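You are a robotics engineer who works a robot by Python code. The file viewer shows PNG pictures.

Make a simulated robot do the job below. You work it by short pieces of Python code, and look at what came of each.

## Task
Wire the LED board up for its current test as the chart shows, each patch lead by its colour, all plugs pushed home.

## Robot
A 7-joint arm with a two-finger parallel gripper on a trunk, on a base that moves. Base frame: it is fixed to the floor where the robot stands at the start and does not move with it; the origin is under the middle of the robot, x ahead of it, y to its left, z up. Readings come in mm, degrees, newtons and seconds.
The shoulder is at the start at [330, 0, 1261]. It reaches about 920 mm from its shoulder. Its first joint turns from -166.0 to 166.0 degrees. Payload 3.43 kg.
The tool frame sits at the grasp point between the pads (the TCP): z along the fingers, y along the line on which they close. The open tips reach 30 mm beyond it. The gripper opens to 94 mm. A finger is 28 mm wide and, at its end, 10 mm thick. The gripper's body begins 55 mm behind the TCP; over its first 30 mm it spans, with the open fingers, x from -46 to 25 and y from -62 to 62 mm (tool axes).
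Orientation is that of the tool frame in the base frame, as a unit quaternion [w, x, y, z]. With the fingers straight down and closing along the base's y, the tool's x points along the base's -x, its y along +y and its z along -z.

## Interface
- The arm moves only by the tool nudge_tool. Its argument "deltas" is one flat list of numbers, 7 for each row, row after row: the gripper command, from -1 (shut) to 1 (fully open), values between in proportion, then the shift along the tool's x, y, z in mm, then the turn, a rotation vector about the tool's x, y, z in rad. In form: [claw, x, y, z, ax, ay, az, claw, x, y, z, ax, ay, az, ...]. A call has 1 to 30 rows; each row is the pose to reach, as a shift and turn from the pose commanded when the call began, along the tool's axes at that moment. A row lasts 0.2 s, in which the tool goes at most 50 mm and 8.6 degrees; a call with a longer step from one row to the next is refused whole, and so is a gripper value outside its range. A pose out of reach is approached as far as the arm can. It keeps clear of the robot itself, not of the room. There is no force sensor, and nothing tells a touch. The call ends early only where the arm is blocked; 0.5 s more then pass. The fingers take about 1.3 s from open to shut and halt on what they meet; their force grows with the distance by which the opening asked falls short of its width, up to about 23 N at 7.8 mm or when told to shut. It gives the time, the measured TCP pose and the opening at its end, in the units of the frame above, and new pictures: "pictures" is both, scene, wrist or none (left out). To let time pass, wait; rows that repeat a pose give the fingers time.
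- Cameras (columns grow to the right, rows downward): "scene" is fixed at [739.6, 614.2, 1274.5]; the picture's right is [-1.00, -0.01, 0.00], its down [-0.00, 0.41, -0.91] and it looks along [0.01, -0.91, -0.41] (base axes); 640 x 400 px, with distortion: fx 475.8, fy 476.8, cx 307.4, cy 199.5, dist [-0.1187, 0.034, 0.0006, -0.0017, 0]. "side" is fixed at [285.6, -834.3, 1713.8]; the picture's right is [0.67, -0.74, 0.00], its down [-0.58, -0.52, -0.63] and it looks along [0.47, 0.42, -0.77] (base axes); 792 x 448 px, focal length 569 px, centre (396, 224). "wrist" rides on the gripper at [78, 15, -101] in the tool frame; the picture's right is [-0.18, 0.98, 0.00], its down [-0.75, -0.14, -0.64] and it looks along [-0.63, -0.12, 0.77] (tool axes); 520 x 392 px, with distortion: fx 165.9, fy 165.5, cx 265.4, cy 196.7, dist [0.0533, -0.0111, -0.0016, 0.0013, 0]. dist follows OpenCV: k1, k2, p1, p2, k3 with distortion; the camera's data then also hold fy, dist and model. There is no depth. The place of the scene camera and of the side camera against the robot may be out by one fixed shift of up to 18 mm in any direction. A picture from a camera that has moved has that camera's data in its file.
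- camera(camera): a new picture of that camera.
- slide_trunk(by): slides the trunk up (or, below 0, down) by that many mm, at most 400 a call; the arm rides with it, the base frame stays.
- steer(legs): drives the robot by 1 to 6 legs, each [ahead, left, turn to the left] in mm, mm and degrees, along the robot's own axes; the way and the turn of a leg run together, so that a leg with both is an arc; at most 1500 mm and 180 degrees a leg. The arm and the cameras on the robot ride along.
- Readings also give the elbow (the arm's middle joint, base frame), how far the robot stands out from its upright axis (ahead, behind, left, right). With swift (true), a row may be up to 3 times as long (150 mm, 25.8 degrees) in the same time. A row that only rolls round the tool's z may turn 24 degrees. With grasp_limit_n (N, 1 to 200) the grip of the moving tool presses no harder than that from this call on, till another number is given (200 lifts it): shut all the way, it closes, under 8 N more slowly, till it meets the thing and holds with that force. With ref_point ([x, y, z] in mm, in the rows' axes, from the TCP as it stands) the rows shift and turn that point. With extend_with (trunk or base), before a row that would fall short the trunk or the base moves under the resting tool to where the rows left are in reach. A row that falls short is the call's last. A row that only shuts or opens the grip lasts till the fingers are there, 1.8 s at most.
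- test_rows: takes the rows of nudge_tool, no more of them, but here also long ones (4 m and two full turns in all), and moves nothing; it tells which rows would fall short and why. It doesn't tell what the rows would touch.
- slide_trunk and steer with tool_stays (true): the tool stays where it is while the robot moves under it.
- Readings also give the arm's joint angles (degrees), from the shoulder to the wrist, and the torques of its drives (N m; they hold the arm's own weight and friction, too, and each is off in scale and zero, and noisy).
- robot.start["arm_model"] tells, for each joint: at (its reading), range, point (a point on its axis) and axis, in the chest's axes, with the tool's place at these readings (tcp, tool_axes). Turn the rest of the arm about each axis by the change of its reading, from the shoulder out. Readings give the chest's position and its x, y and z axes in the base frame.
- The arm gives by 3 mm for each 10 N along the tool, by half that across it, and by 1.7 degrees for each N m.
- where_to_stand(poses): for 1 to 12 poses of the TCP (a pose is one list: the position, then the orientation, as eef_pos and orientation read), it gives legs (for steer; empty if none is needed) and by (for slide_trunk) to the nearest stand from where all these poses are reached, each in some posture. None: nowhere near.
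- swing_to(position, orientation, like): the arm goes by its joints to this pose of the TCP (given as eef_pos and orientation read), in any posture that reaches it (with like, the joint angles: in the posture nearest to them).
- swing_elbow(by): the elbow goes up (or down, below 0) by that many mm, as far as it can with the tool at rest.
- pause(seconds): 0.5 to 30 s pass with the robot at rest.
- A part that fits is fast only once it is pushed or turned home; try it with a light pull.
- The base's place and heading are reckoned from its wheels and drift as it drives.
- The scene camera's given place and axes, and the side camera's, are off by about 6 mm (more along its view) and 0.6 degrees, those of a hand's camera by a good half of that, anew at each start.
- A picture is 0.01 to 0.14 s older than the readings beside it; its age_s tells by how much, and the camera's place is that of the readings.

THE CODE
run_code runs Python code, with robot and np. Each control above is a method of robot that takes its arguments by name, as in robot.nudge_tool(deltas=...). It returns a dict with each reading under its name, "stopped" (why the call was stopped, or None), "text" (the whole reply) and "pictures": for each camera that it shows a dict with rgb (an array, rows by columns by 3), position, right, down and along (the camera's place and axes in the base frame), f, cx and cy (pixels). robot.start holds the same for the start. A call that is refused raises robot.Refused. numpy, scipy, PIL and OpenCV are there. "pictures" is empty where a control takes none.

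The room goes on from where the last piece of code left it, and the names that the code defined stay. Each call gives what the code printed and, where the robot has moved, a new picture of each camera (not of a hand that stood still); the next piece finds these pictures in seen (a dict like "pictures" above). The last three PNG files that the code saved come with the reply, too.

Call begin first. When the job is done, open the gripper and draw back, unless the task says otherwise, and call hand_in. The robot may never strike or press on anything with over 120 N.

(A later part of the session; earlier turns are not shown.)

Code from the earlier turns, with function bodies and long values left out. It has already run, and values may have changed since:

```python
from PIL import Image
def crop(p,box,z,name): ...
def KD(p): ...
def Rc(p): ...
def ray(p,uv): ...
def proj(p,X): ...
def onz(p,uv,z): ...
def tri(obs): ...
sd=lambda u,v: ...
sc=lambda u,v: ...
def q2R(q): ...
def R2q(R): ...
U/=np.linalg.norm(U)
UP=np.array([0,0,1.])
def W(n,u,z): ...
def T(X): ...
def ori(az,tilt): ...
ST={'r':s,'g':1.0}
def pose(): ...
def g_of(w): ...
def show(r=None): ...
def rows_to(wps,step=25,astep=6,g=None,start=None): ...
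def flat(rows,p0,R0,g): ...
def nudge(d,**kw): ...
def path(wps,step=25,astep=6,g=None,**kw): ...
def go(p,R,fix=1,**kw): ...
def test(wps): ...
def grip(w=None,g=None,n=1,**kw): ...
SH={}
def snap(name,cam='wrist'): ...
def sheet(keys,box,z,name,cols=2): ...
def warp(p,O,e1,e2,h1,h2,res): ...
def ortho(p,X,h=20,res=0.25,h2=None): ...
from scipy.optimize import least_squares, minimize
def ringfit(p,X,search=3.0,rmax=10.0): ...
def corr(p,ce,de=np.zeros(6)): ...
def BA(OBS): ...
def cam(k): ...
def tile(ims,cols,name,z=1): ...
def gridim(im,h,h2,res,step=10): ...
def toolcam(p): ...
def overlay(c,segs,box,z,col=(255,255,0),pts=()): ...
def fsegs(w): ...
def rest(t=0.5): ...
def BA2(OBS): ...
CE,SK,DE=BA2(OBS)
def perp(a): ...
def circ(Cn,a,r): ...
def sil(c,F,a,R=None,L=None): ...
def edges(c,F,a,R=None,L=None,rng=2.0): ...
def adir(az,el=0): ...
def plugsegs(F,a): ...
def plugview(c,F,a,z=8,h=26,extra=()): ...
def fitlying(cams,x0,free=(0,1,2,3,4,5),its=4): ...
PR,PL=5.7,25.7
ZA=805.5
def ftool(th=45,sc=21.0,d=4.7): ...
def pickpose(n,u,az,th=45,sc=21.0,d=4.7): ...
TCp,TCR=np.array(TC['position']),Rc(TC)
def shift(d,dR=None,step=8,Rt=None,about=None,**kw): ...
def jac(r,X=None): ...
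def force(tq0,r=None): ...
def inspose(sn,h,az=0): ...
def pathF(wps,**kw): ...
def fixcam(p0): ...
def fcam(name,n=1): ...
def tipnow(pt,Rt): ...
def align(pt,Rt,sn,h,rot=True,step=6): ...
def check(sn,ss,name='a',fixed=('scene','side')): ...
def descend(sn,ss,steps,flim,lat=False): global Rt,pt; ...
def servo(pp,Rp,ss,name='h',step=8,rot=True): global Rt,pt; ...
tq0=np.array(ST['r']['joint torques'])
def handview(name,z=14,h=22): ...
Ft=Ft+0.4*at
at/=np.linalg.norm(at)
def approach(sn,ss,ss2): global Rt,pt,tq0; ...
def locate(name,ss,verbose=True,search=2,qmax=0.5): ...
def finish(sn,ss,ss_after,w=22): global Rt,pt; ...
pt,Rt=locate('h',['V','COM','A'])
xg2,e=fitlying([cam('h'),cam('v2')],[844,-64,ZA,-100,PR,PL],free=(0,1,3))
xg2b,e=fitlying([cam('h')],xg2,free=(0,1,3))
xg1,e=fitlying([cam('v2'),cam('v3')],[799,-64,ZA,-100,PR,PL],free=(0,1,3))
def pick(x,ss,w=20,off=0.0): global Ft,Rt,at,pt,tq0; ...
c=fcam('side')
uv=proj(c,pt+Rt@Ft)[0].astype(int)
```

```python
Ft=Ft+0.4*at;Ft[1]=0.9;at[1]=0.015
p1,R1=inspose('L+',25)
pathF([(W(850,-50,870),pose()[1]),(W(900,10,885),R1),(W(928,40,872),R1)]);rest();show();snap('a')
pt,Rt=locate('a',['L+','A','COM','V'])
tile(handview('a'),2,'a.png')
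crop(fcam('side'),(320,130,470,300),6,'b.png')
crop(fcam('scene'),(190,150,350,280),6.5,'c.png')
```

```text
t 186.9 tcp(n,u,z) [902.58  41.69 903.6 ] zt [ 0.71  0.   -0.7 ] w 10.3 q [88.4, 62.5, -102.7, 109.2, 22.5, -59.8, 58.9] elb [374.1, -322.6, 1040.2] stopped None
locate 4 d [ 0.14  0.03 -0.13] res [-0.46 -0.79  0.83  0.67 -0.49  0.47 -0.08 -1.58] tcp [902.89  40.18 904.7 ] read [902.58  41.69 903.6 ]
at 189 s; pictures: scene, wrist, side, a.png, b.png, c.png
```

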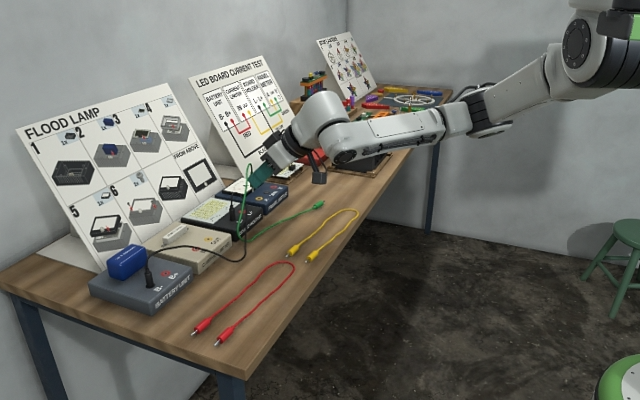

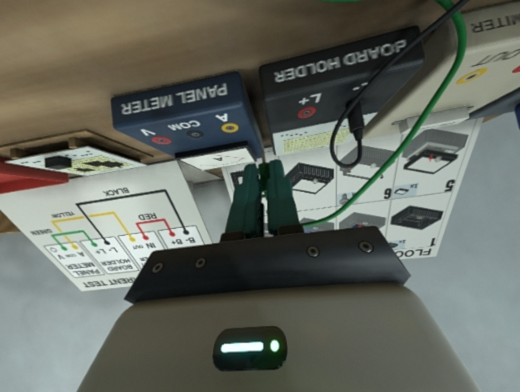

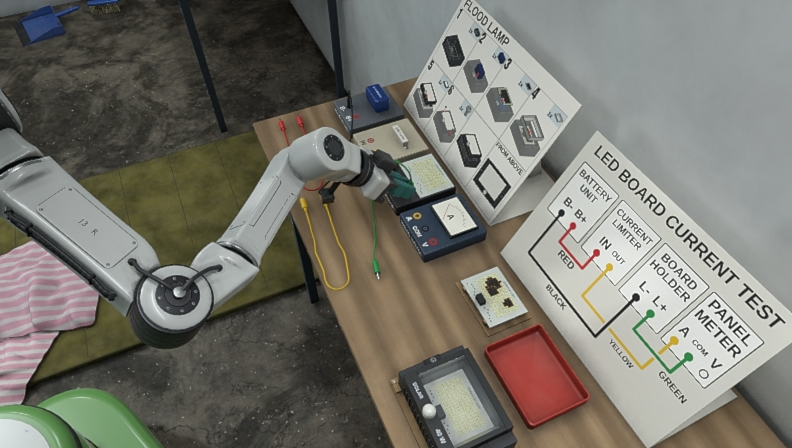

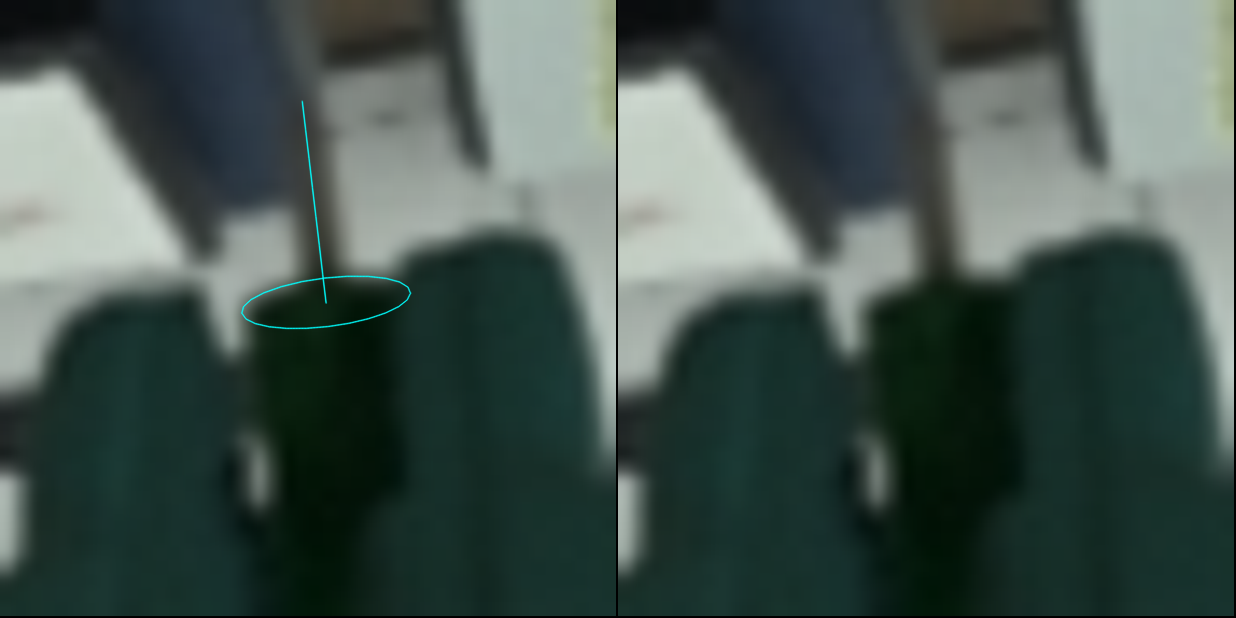

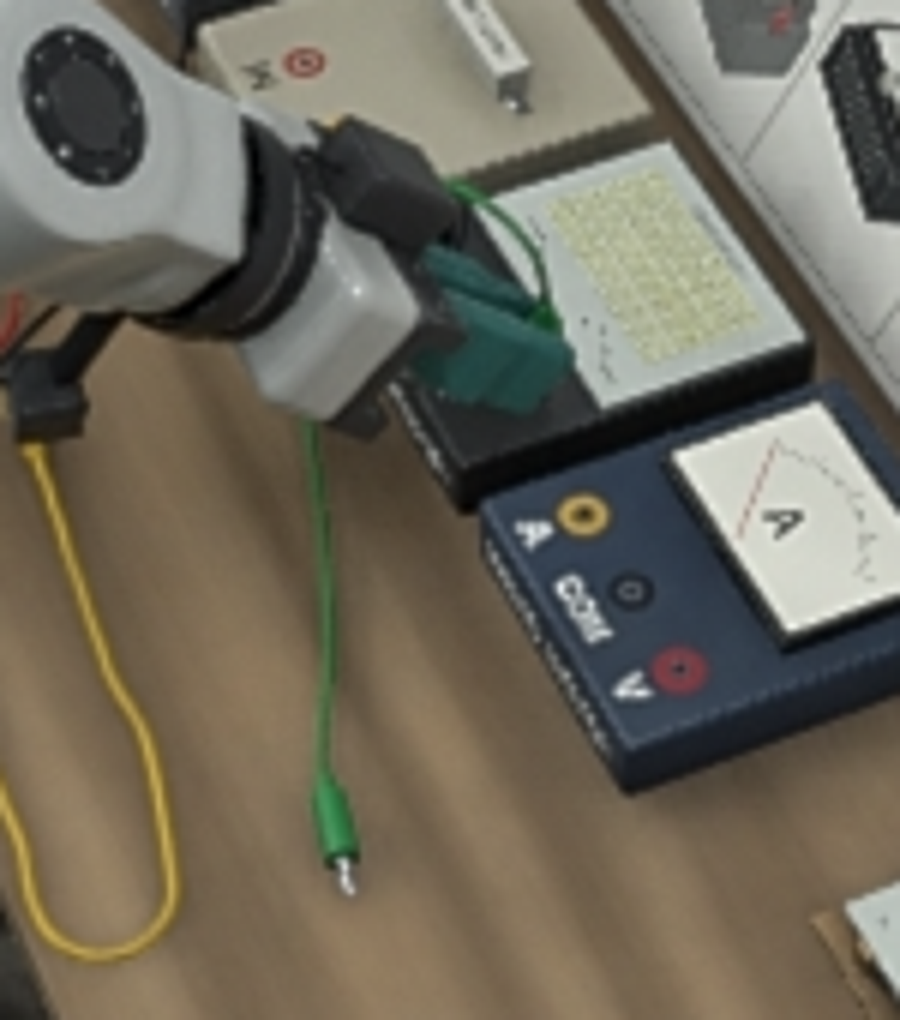

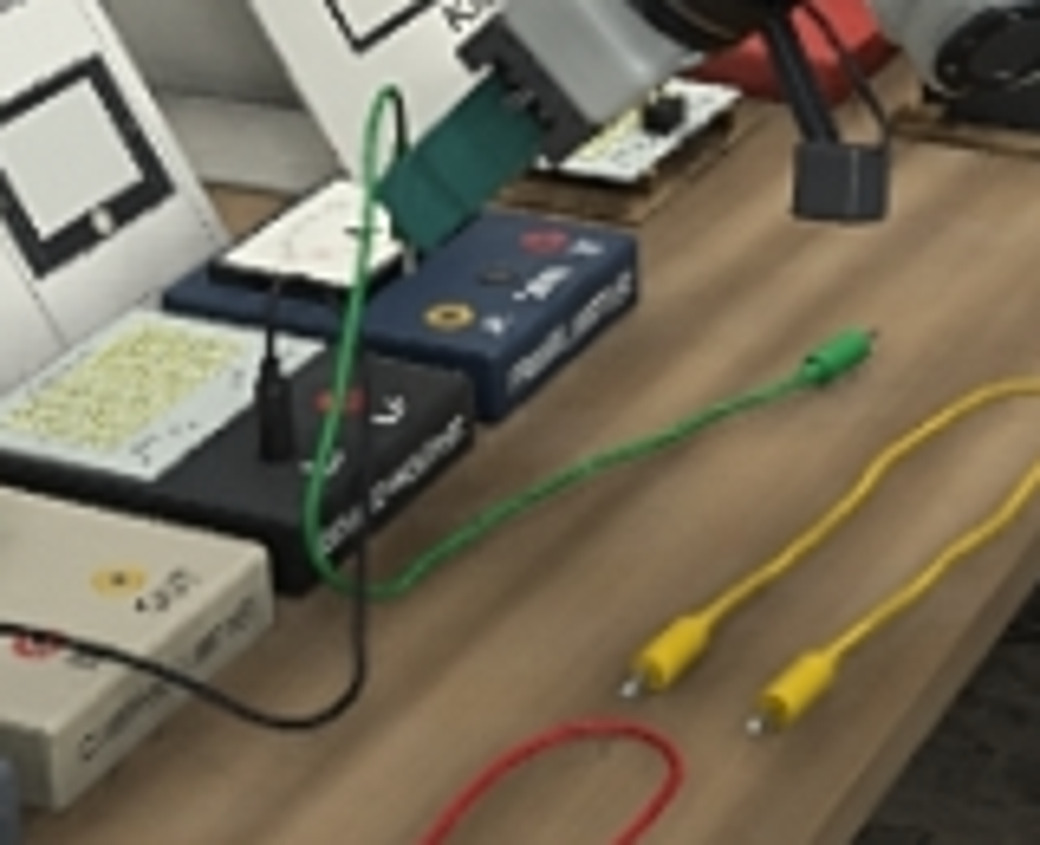

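```python
r=robot.swing_elbow(by=90);ST['r']=r;rest();show();snap('a');pt,Rt=locate('a',['L+','A','COM','V'])
Ft[1]=0.7;at[1]=0.015
shift(SK['L+']-35*U+12*UP-tipnow(pt,Rt),Rt=Rt);shift(35*U,Rt=Rt,step=6)
SS=['L+','A','COM','V'];S2=['A','COM','V','OUT']
pt,Rt=check('L+',SS)
```

```text
t 196.0 tcp(n,u,z) [902.93  41.63 903.8 ] zt [ 0.71  0.   -0.7 ] w 10.4 q [85.1, 79.3, -116.6, 108.9, 21.6, -49.6, 79.8] elb [392.3, -359.1, 1133.5] stopped None
locate 4 d [ 0.28 -0.   -0.21] res [-0.67 -0.24  1.54  0.19 -0.43  0.37 -0.45 -0.83] tcp [903.29  40.   904.81] read [902.93  41.63 903.8 ]
locate 4 d [-0.57 -0.64 -0.82] res [ 0.13 -0.82 -0.55  0.39  0.11  0.69  0.6  -1.02] tcp [903.21  84.08 888.8 ] read [903.94  84.12 888.2 ]
tip-socket [-1.44 -1.38 12.03] axis [ 0.01  0.02 -1.  ] w 10.3
at 201 s; pictures: scene, wrist, side, a.png
```

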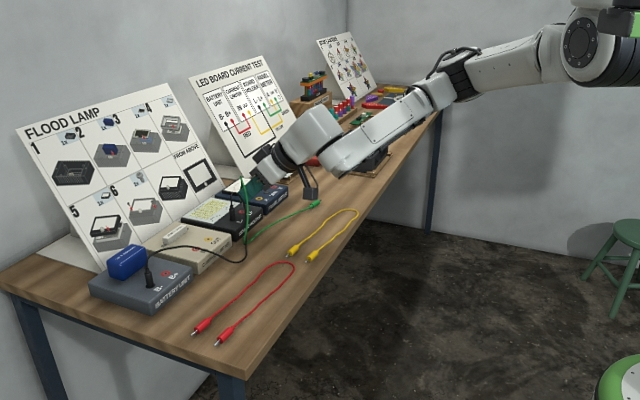

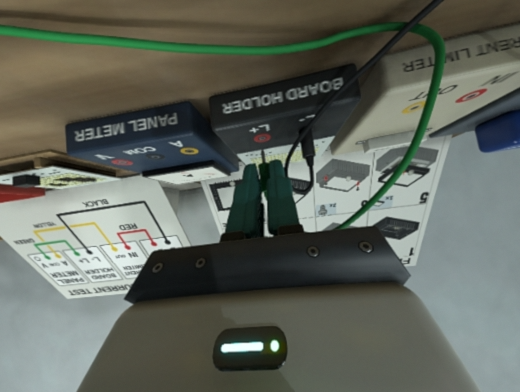

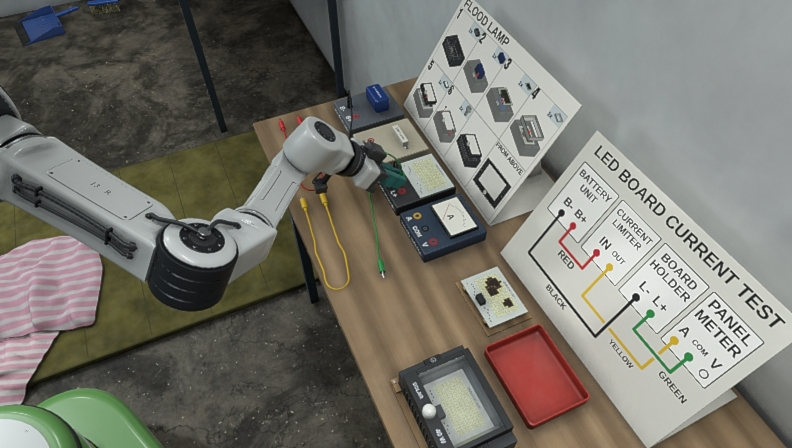

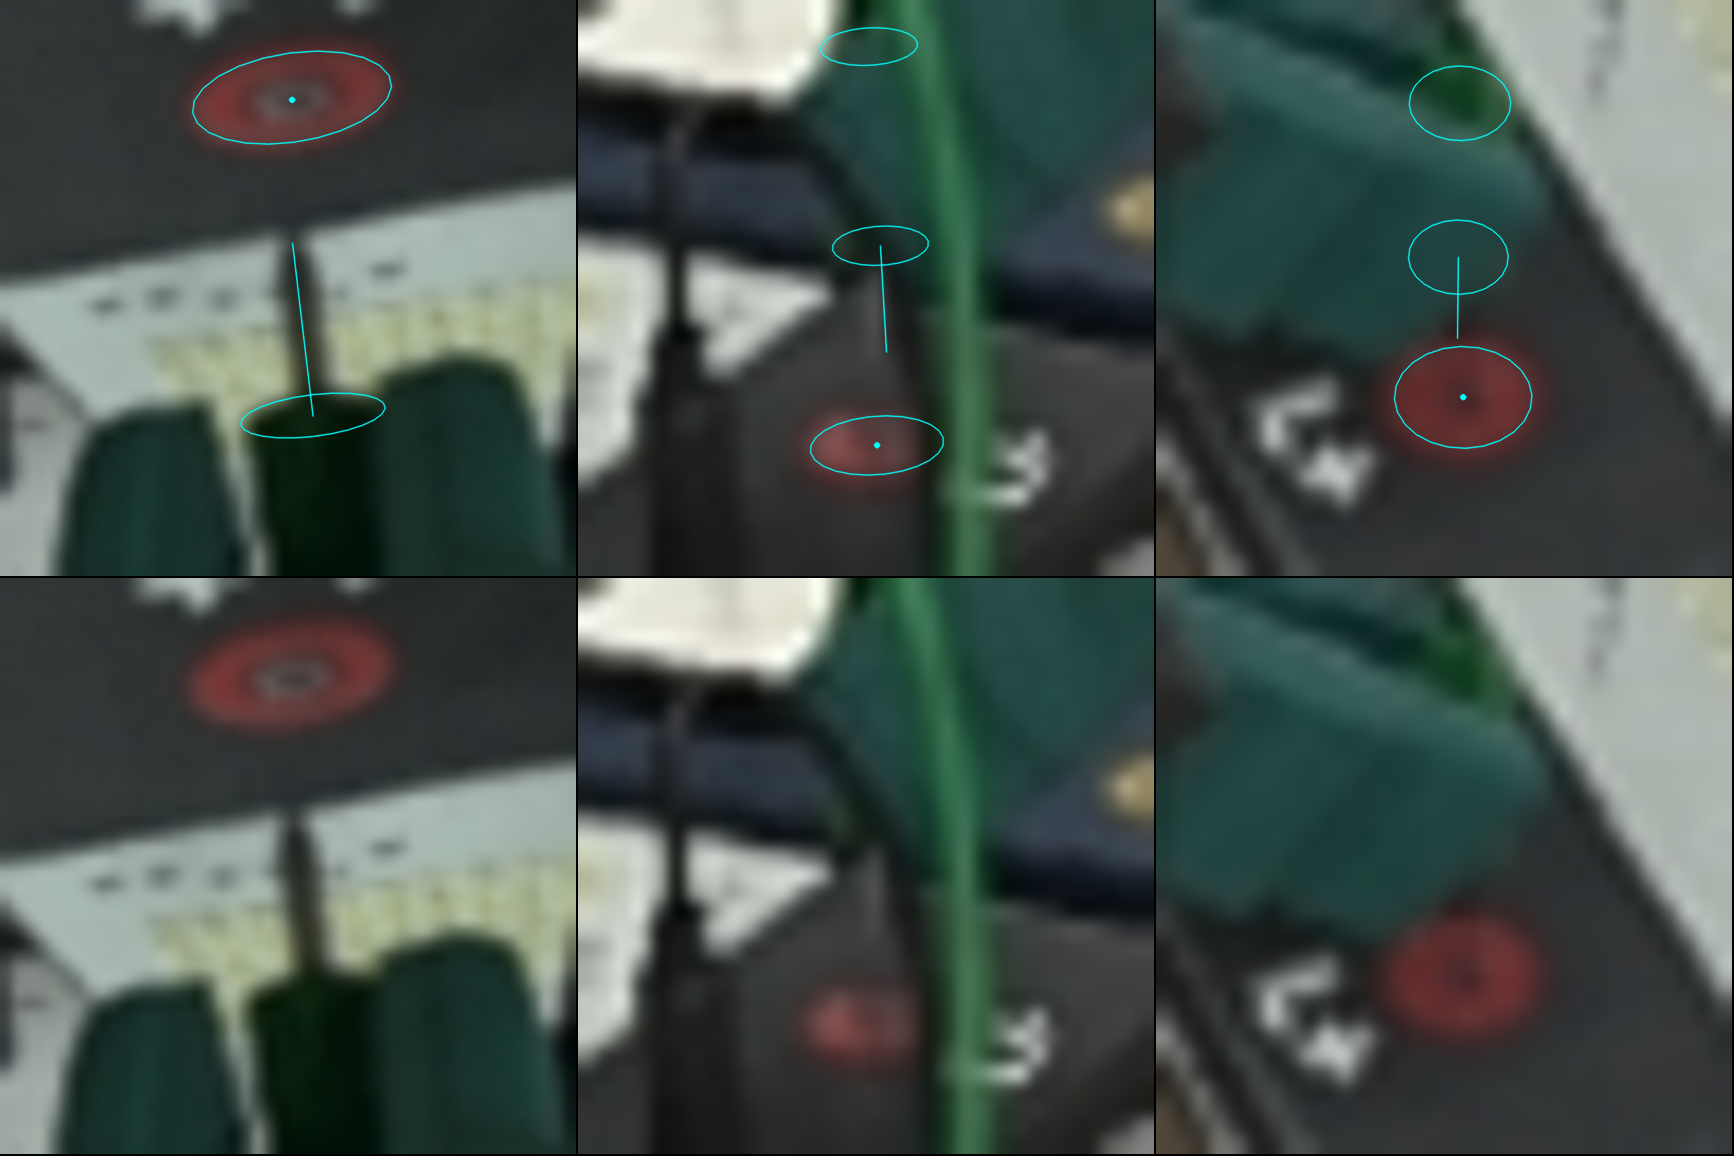

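```python
def enter(sn,ss,ss2):
    approach(sn,ss,ss2)
    descend(sn,ss2,[1.5,1.5],4,lat=True)
    descend(sn,ss2,[1.5,1.5,1.5],5)
    d=T(tipnow(pt,Rt)-SK[sn])[2];F=force(tq0)
    return d<-3 and F[2]<5
ok=enter('L+',SS,S2);print(ok)
if ok: descend('L+',S2,[3,3,3,2,2,2,2,2,1.5],16)
pt,Rt=check('L+',S2)
```

```text
[-0.5  -0.03  6.77]
[0.83 0.22 3.24]
dz 1.5 tip [ 0.31 -0.32  1.46] F [-0.48  0.23  0.46] w 10.4
dz 1.5 tip [0.26 0.54 0.  ] F [-1.75  0.36  1.12] w 10.3
dz 1.5 tip [ 0.22  0.37 -1.34] F [ 0.38  0.08 -0.35] w 10.3
dz 1.5 tip [ 0.44  0.14 -2.65] F [ 0.99 -2.26  0.91] w 10.4
dz 1.5 tip [ 0.6   0.15 -3.4 ] F [-1.02 -2.28  3.1 ] w 10.4
True
dz 3 tip [ 0.54  0.12 -4.91] F [ 1.21 -2.46  3.82] w 10.4
dz 3 tip [ 0.64 -0.05 -8.06] F [ 0.87 -2.76  4.51] w 10.4
dz 3 tip [ 0.64  0.12 -9.18] F [-1.25 -2.56  9.23] w 10.4
dz 2 tip [ 0.6   0.21 -9.87] F [-1.5  -2.81 11.43] w 10.4
dz 2 tip [  0.75   0.09 -12.4 ] F [-0.23 -3.34  9.38] w 10.3
dz 2 tip [  0.55   0.04 -14.18] F [ 0.55 -3.19  9.33] w 10.3
dz 2 tip [  0.56   0.04 -14.2 ] F [-2.62 -3.2  12.84] w 10.3
dz 2 tip [  0.88   0.13 -14.27] F [-4.46 -3.6  17.26] w 10.3
locate 4 d [ 0.09 -0.41 -0.62] res [-0.6   0.94 -0.42 -0.39  0.71 -0.63  0.06 -0.01] tcp [905.3   86.67 862.43] read [904.94  86.08 862.3 ]
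tip-socket [  0.84   0.14 -14.24] axis [ 0.01 -0.   -1.  ] w 10.3
at 217 s; pictures: scene, wrist, side, a.png
```

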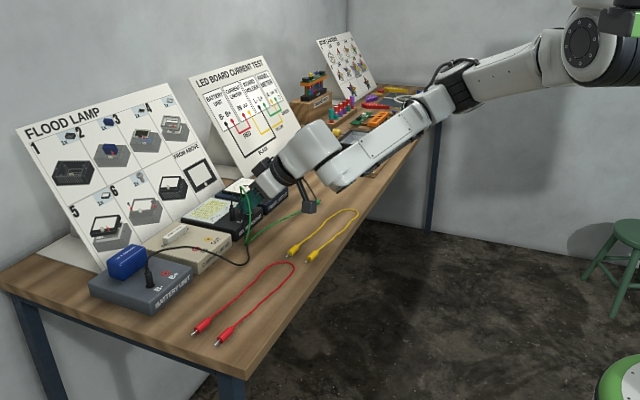

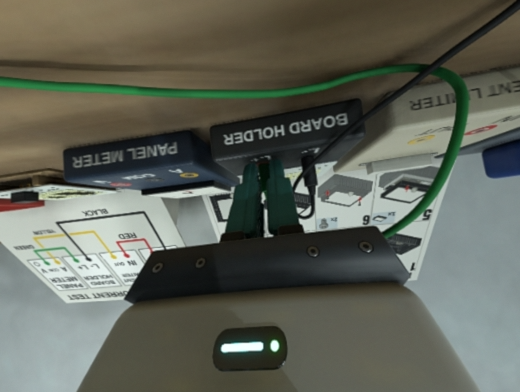

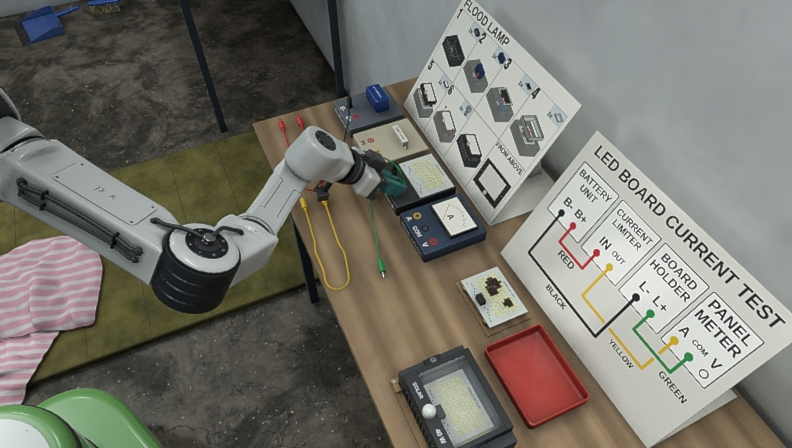

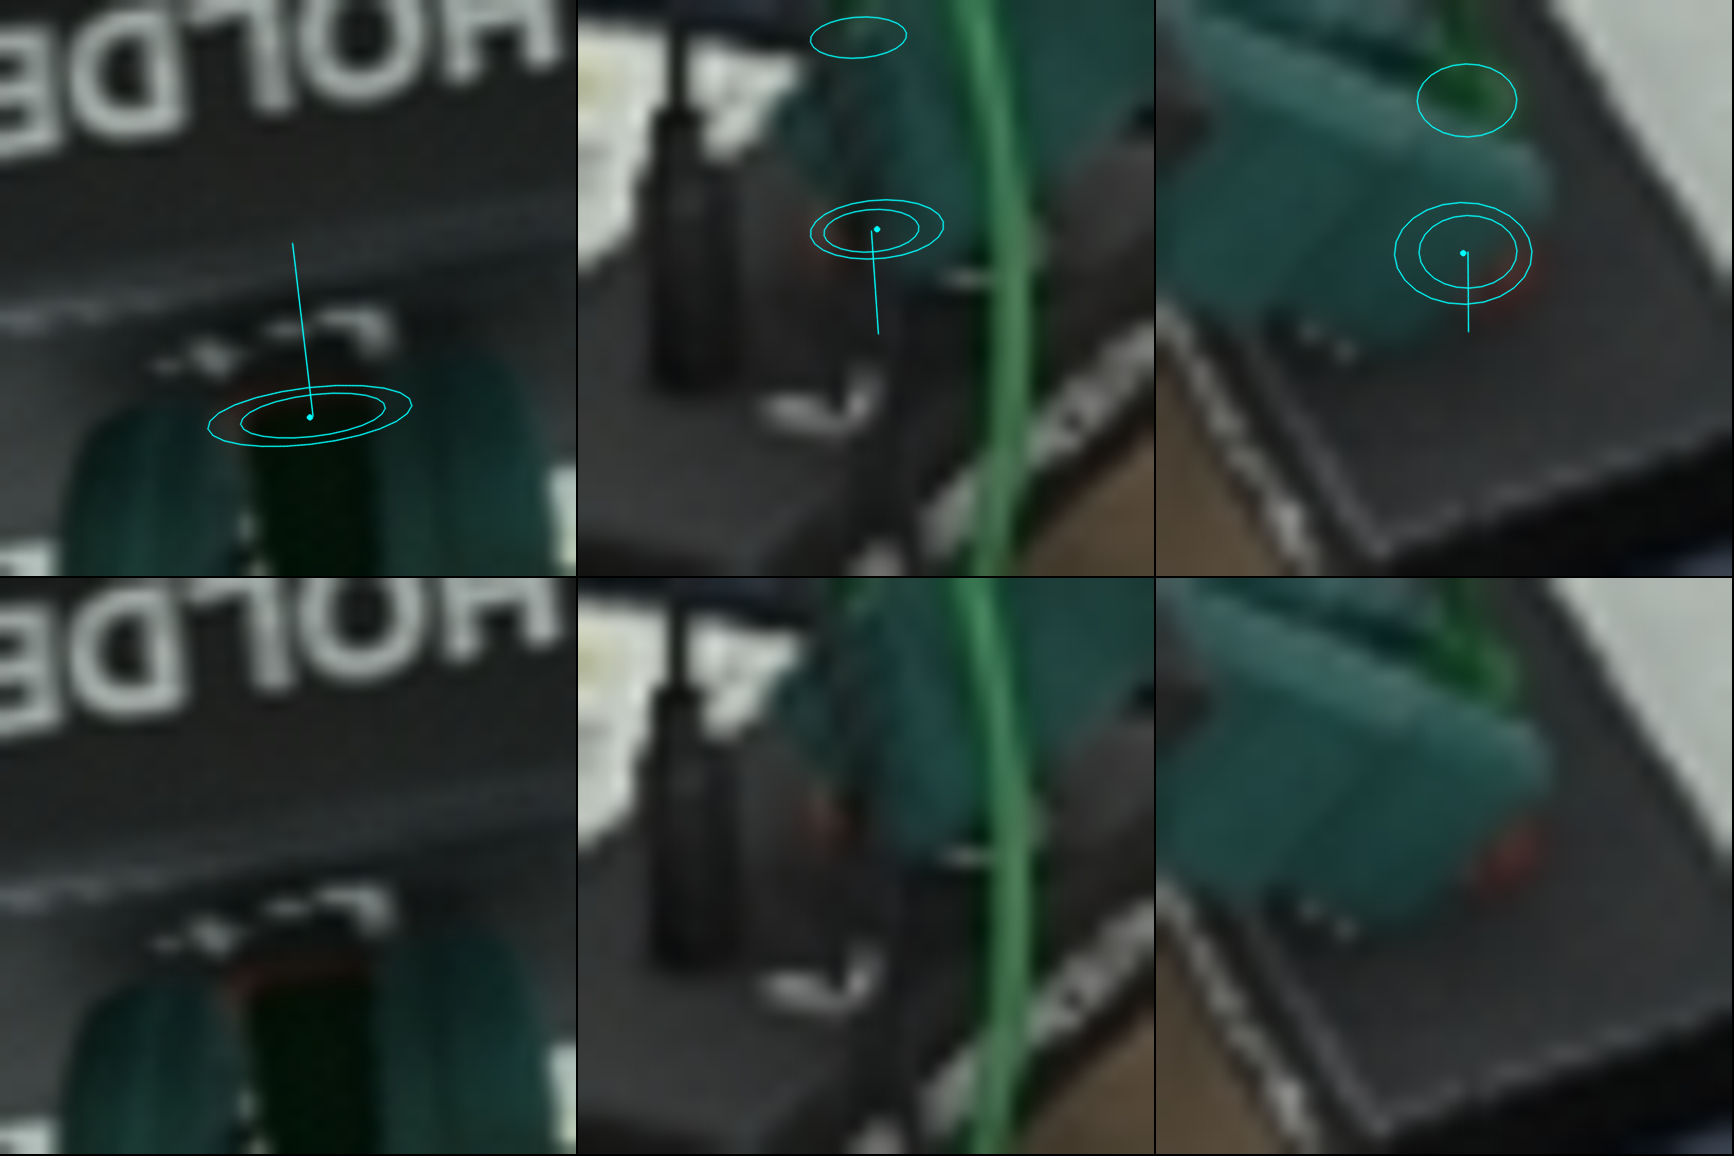

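```python
finish('L+',S2,S2,w=19)
crop(fcam('scene'),(190,150,350,280),6.5,'c.png')
```

```text
dz -4 tip [  0.69   0.25 -14.17] F [-1.51 -2.12  9.36] w 10.3
dz -4 tip [  0.59   0.29 -14.15] F [ 0.01 -2.57  2.16] w 10.3
dz -2.09884221910446 tip [  0.53   0.26 -14.17] F [ 2.33 -2.75 -2.59] w 10.3
skip OUT 0.55
locate 3 d [ 0.06 -0.05  0.16] res [-0.22  0.85  0.92 -0.54 -0.94 -0.68] tcp [878.12  87.47 891.61] read [878.24  87.6  891.3 ]
at 224 s; pictures: scene, wrist, side, a.png, c.png
```

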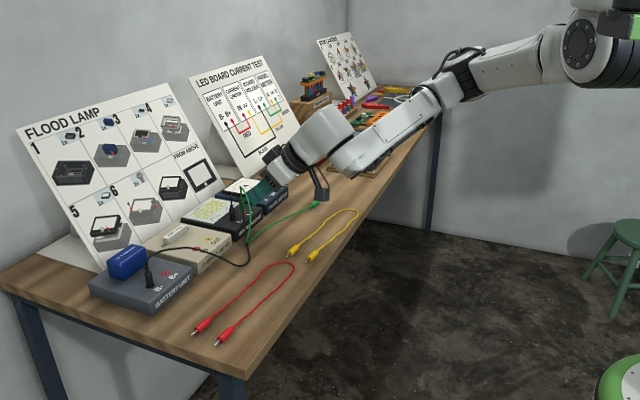

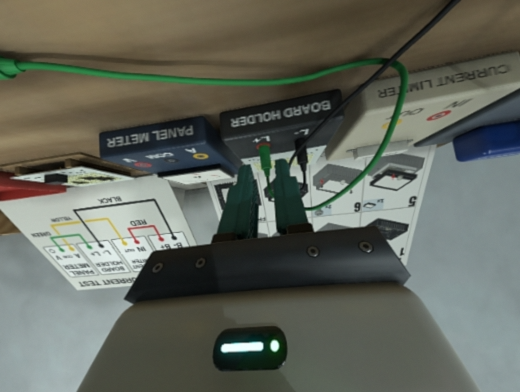

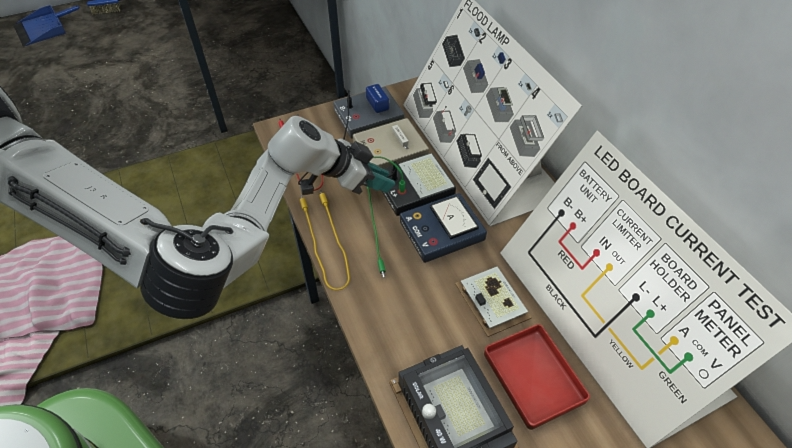

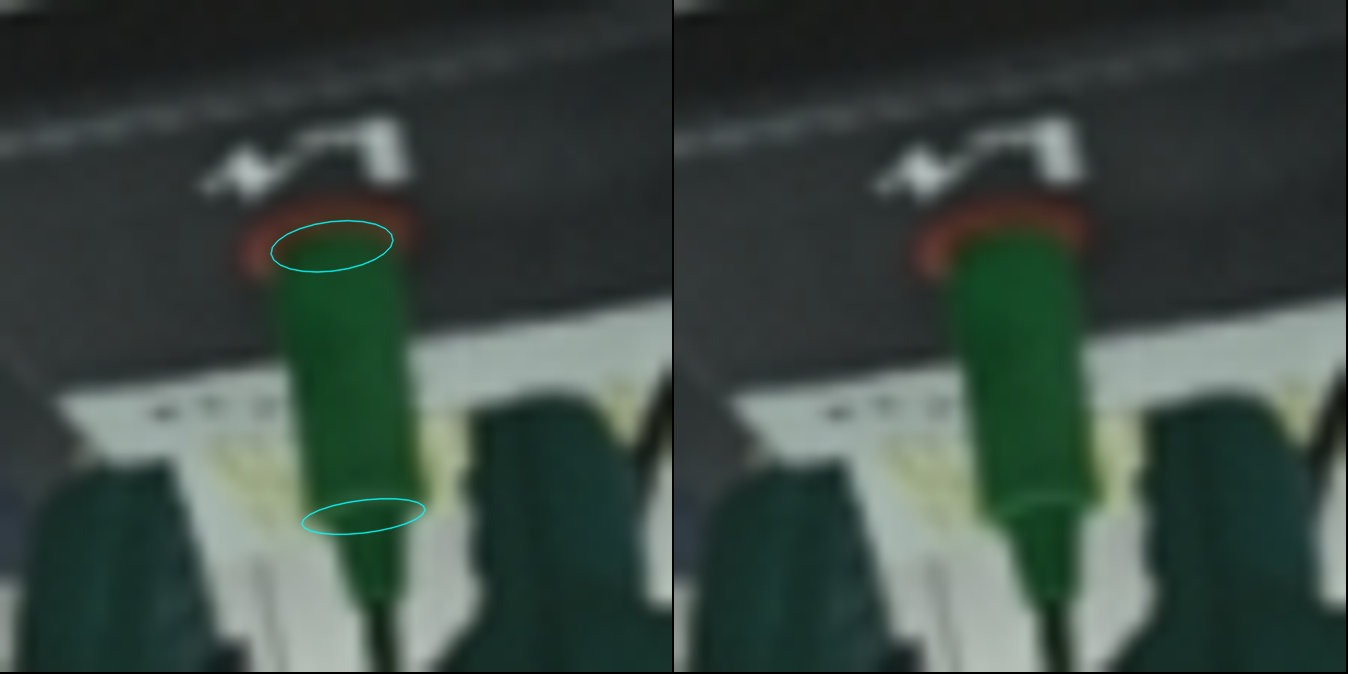

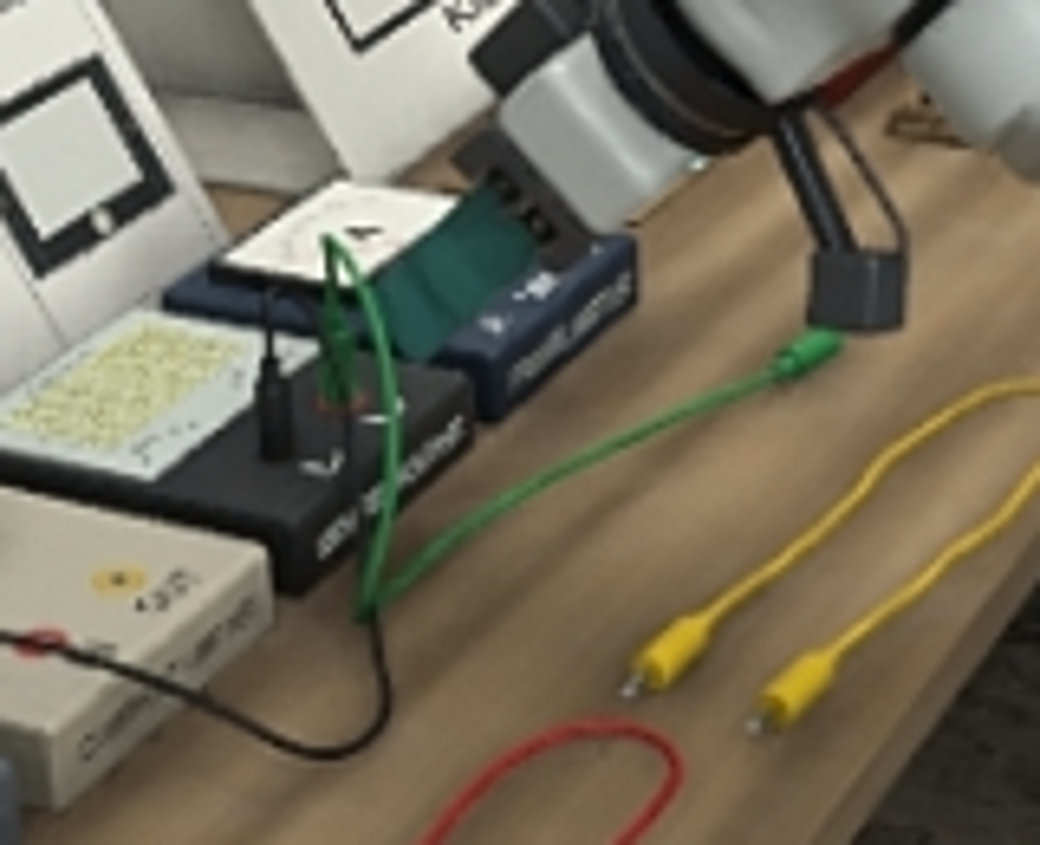

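```python
p0,R0=pose()
path([(W(820,70,950),R0),(W(830,10,970),ori(40,-20)),(W(830,5,950),ori(82,-45))]);show()
go(W(826,0,885),ori(82,-45),fix=0,step=15);rest();show();snap('h')
pt,Rt=locate('h',['V','COM','A'])
Image.fromarray(gridim(ortho(cam('h'),W(825,-50,ZA),50,0.1,35),50,35,0.1)).save('a.png')
```

```text
t 229.5 tcp(n,u,z) [828.86   4.56 950.1 ] zt [-0.1  -0.7  -0.71] w 19.2 q [55.4, 103.4, -127.8, 100.3, 83.9, -93.9, -16.3] elb [561.1, -282.0, 1285.9] stopped None
t 231.4 tcp(n,u,z) [825.86   0.43 884.5 ] zt [-0.1  -0.7  -0.71] w 19.2 q [54.8, 96.1, -130.5, 96.6, 78.2, -92.3, -14.9] elb [564.0, -288.2, 1233.4] stopped None
locate 3 d [0.97 0.87 0.58] res [-0.2  -0.25  0.16  0.45  0.02 -0.  ] tcp [826.87   2.48 884.47] read [825.86   0.43 884.5 ]
at 231 s; pictures: scene, wrist, side, a.png
```

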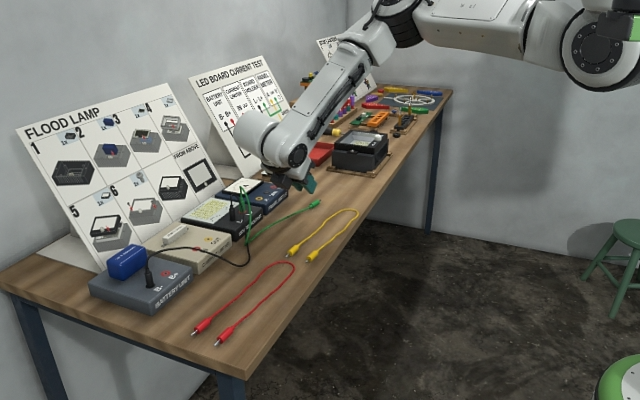

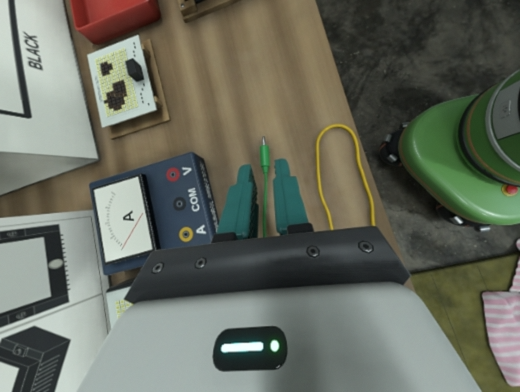

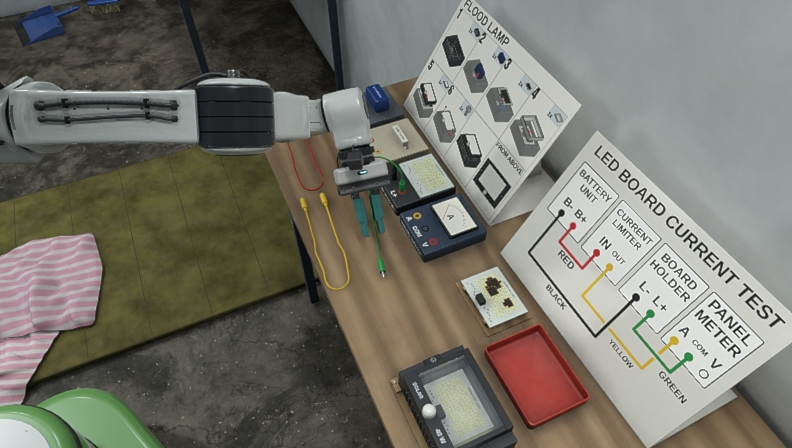

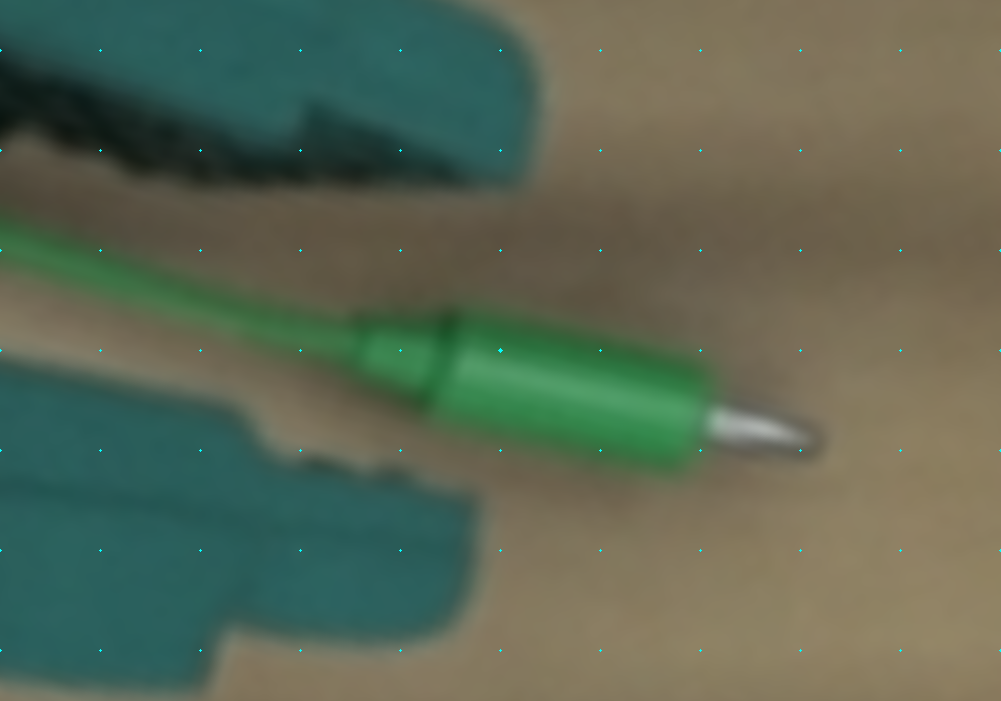

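```python
xg1,e=fitlying([cam('h')],[818,-69,ZA,-101,PR,PL],free=(0,1,3));print(xg1,e)
tile([plugview(cam('h'),W(*xg1[:3]),adir(xg1[3]),12,28)],1,'c.png')
assert e<0.2 and abs(xg1[0]-818)<2 and abs(xg1[1]+69)<2
pick(xg1,['V','COM','A'])
```

```text
[ 818.24  -68.48  805.5  -102.62    5.7    25.7 ] 0.10843727671821894
err [ 1.3   0.82 -0.07] rot [ 0.02 -0.08  0.16] w 19.2
err [-1.72 -0.23  1.76] rot [0.03 0.   0.2 ] w 19.2
err [ 0.28  0.02 -1.11] rot [ 0.07 -0.03  0.15] w 19.2
F [ 0.12 -0.09  0.38]
err [ 1.06 -0.9  -1.64] rot [ 0.07 -0.01  0.3 ] w 19.2
F [ 0.01 -0.24  0.12]
in hand [ 3.65 -1.03 42.51] [ 0.71 -0.    0.71] w 10.8 [824.47 -36.41 832.95]
w 10.8
at 241 s; pictures: scene, wrist, side, c.png, a.png
```

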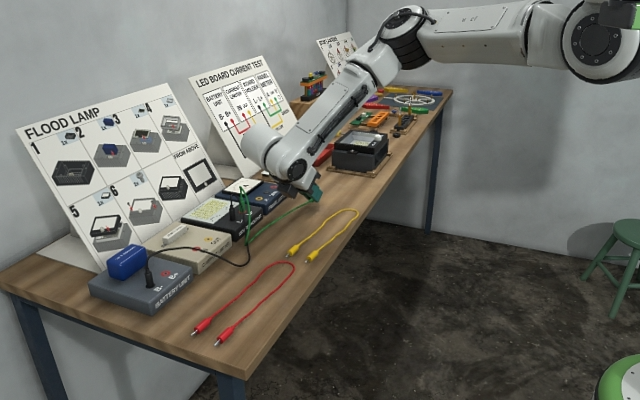

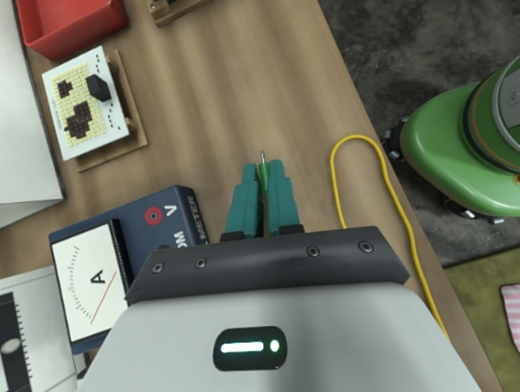

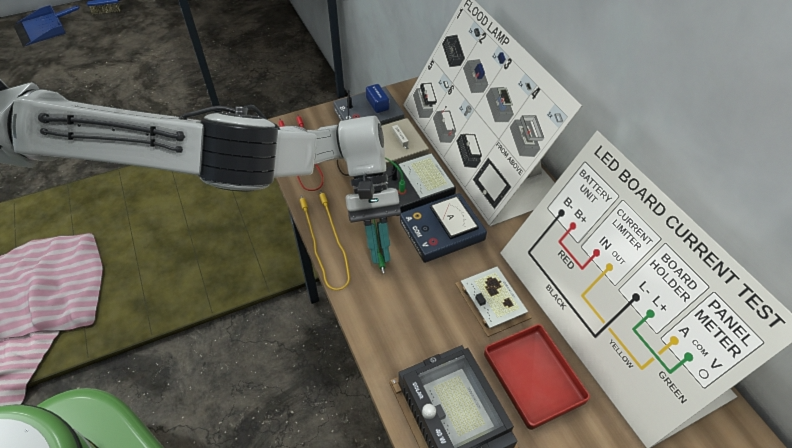

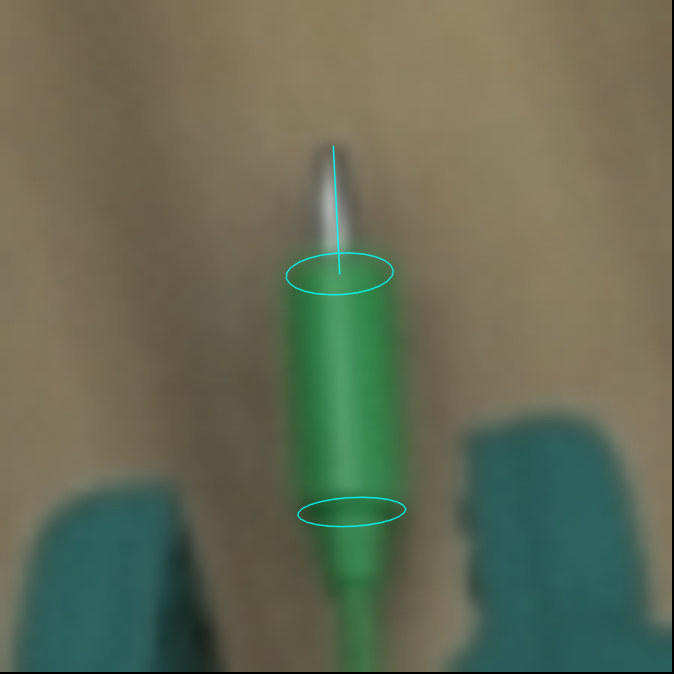

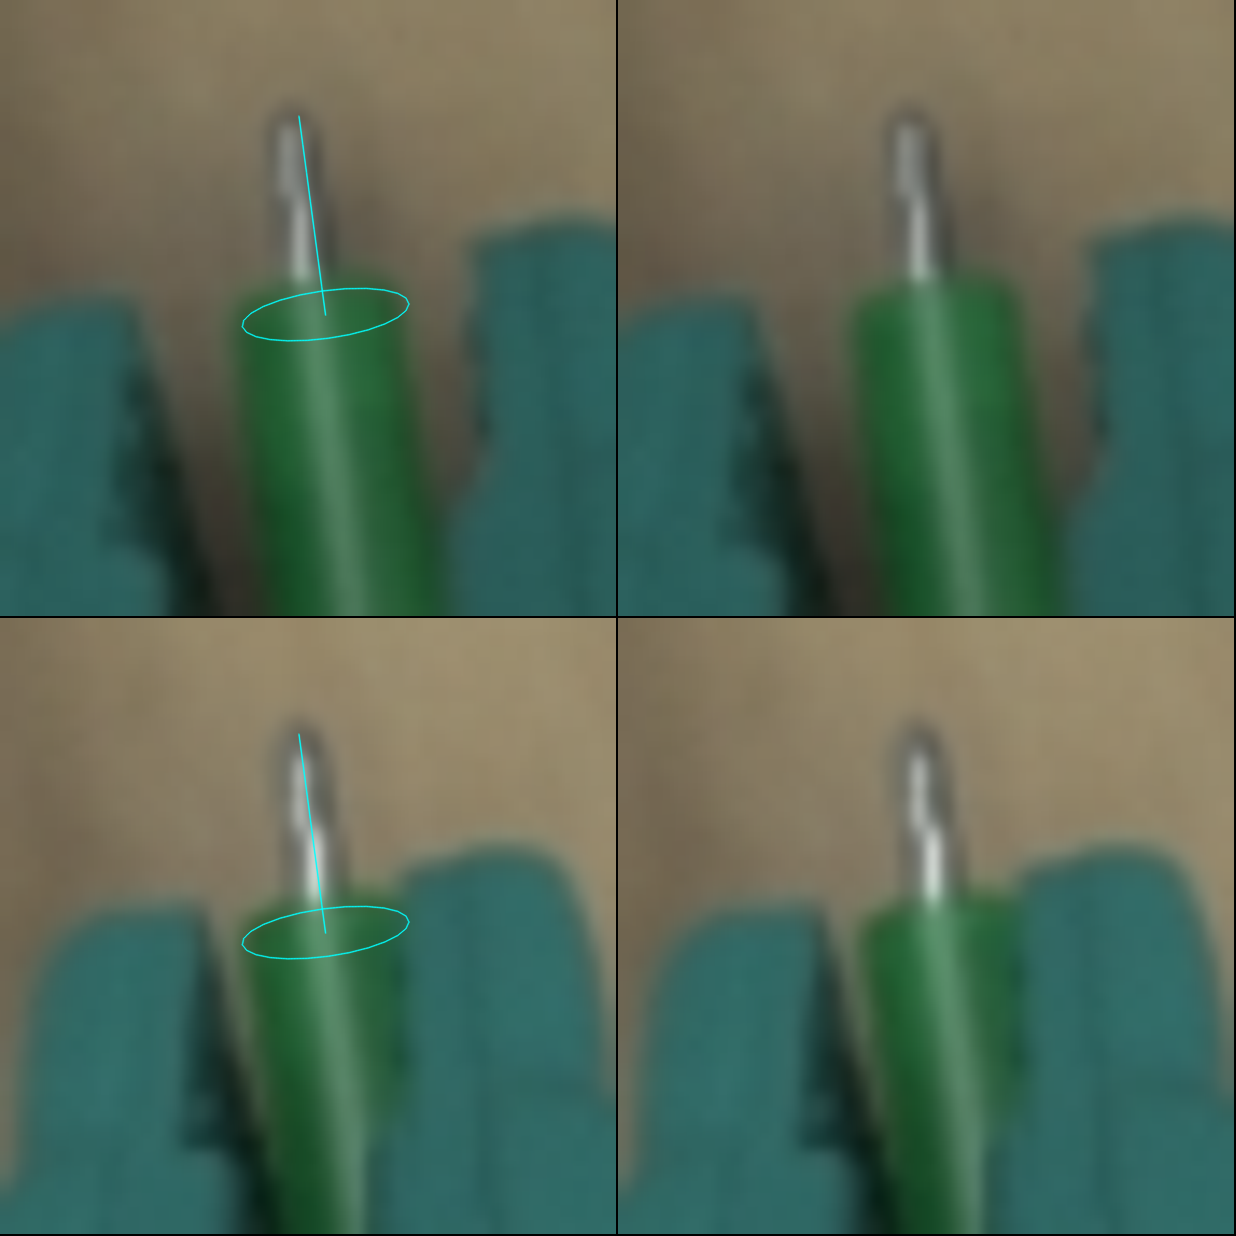

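```python
for k in ('pre','g','g2'):
    print(k,T(SH[k]['tcp'][0]));locate(k,['V']);locate(k,['V','COM'])
# joint fit of the hand pose in 'pre' from socket V and the plug's known place
p=SH['pre'];uvV=ringfit(corr(p,CE),SK['V'])[0];d=np.zeros(6)
Fw,aw=W(*xg1[:3]),adir(xg1[3])
for it in range(3):
    e_,nr,ok=edges(corr(p,CE,d),Fw,aw,rng=1.5);ok[[6,7,8,9,10,11,18,19,20,21,22,23]+list(range(30,36))]=False
    def f(d):
        c=corr(p,CE,d)
        return np.r_[(proj(c,SK['V'])[0]-uvV)/.06,(((proj(c,sil(c,Fw,aw)[0])-e_)*nr).sum(1))[ok]/.4,d[:3]/.6,d[3:]/np.radians(.07)]
    d=least_squares(f,d,x_scale=[1,1,1,.002,.002,.002],loss='soft_l1').x
c=corr(p,CE,d);Rq=Rc(c)@TCR.T;pq=c['position']-Rq@TCp;print(T(pq),Rq.T@(Fw-pq))
pt,Rt=locate('g2',['V'])
```

```text
pre [824.59 -37.93 832.1 ]
locate 1 d [0.83 0.12 0.79] res [-0.07  0.02] tcp [825.74 -36.16 832.09] read [824.59 -37.93 832.1 ]
locate 2 d [-0.09  0.41  1.86] res [-0.27 -0.25  9.32  5.74] tcp [824.79 -35.87 833.16] read [824.59 -37.93 832.1 ]
g [824.03 -38.17 832.3 ]
locate 1 d [-0.09 -0.25 -0.01] res [-0.   -0.03] tcp [824.92 -36.54 832.48] read [824.03 -38.17 832.3 ]
locate 2 d [-0.55 -0.11  0.46] res [-0.24 -0.32  7.62  8.13] tcp [824.47 -36.41 832.95] read [824.03 -38.17 832.3 ]
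g2 [823.84 -39.24 846.1 ]
locate 1 d [0.32 0.08 0.23] res [-0.04  0.02] tcp [826.65 -37.06 846.1 ] read [823.84 -39.24 846.1 ]
skip COM 0.6
locate 1 d [0.32 0.08 0.23] res [-0.04  0.02] tcp [826.65 -37.06 846.1 ] read [823.84 -39.24 846.1 ]
[825.69 -36.13 832.14] [ 4.6   0.03 42.32]
locate 1 d [0.32 0.08 0.23] res [-0.04  0.02] tcp [826.65 -37.06 846.1 ] read [823.84 -39.24 846.1 ]
at 241 s; pictures: none, as the robot has not moved
```

```python
Ft=np.array([4.55,0.7,42.35]);at=np.array([.707,.01,.707]);at/=np.linalg.norm(at)
p1,R1=inspose('COM',20)
pathF([(W(830,-55,855),pose()[1]),(W(880,-20,868),R1),(p1+R1@Ft,R1)]);rest();show();snap('a')
SS=['A','COM','V'];S2=['A','V']
pt,Rt=locate('a',SS)
tile(handview('a'),2,'a.png')
crop(fcam('scene'),(190,150,350,280),6.5,'c.png')
```

```text
t 247.5 tcp(n,u,z) [904.12 -24.33 900.7 ] zt [ 0.71  0.   -0.71] w 10.8 q [93.4, 63.9, -103.3, 104.9, 27.2, -52.4, 52.5] elb [347.9, -331.8, 1055.6] stopped None
locate 3 d [-0.15 -0.21  0.15] res [ 0.19 -0.25 -0.43  0.37  0.12  0.01] tcp [904.73 -23.8  899.87] read [904.12 -24.33 900.7 ]
at 248 s; pictures: scene, wrist, side, a.png, c.png
```

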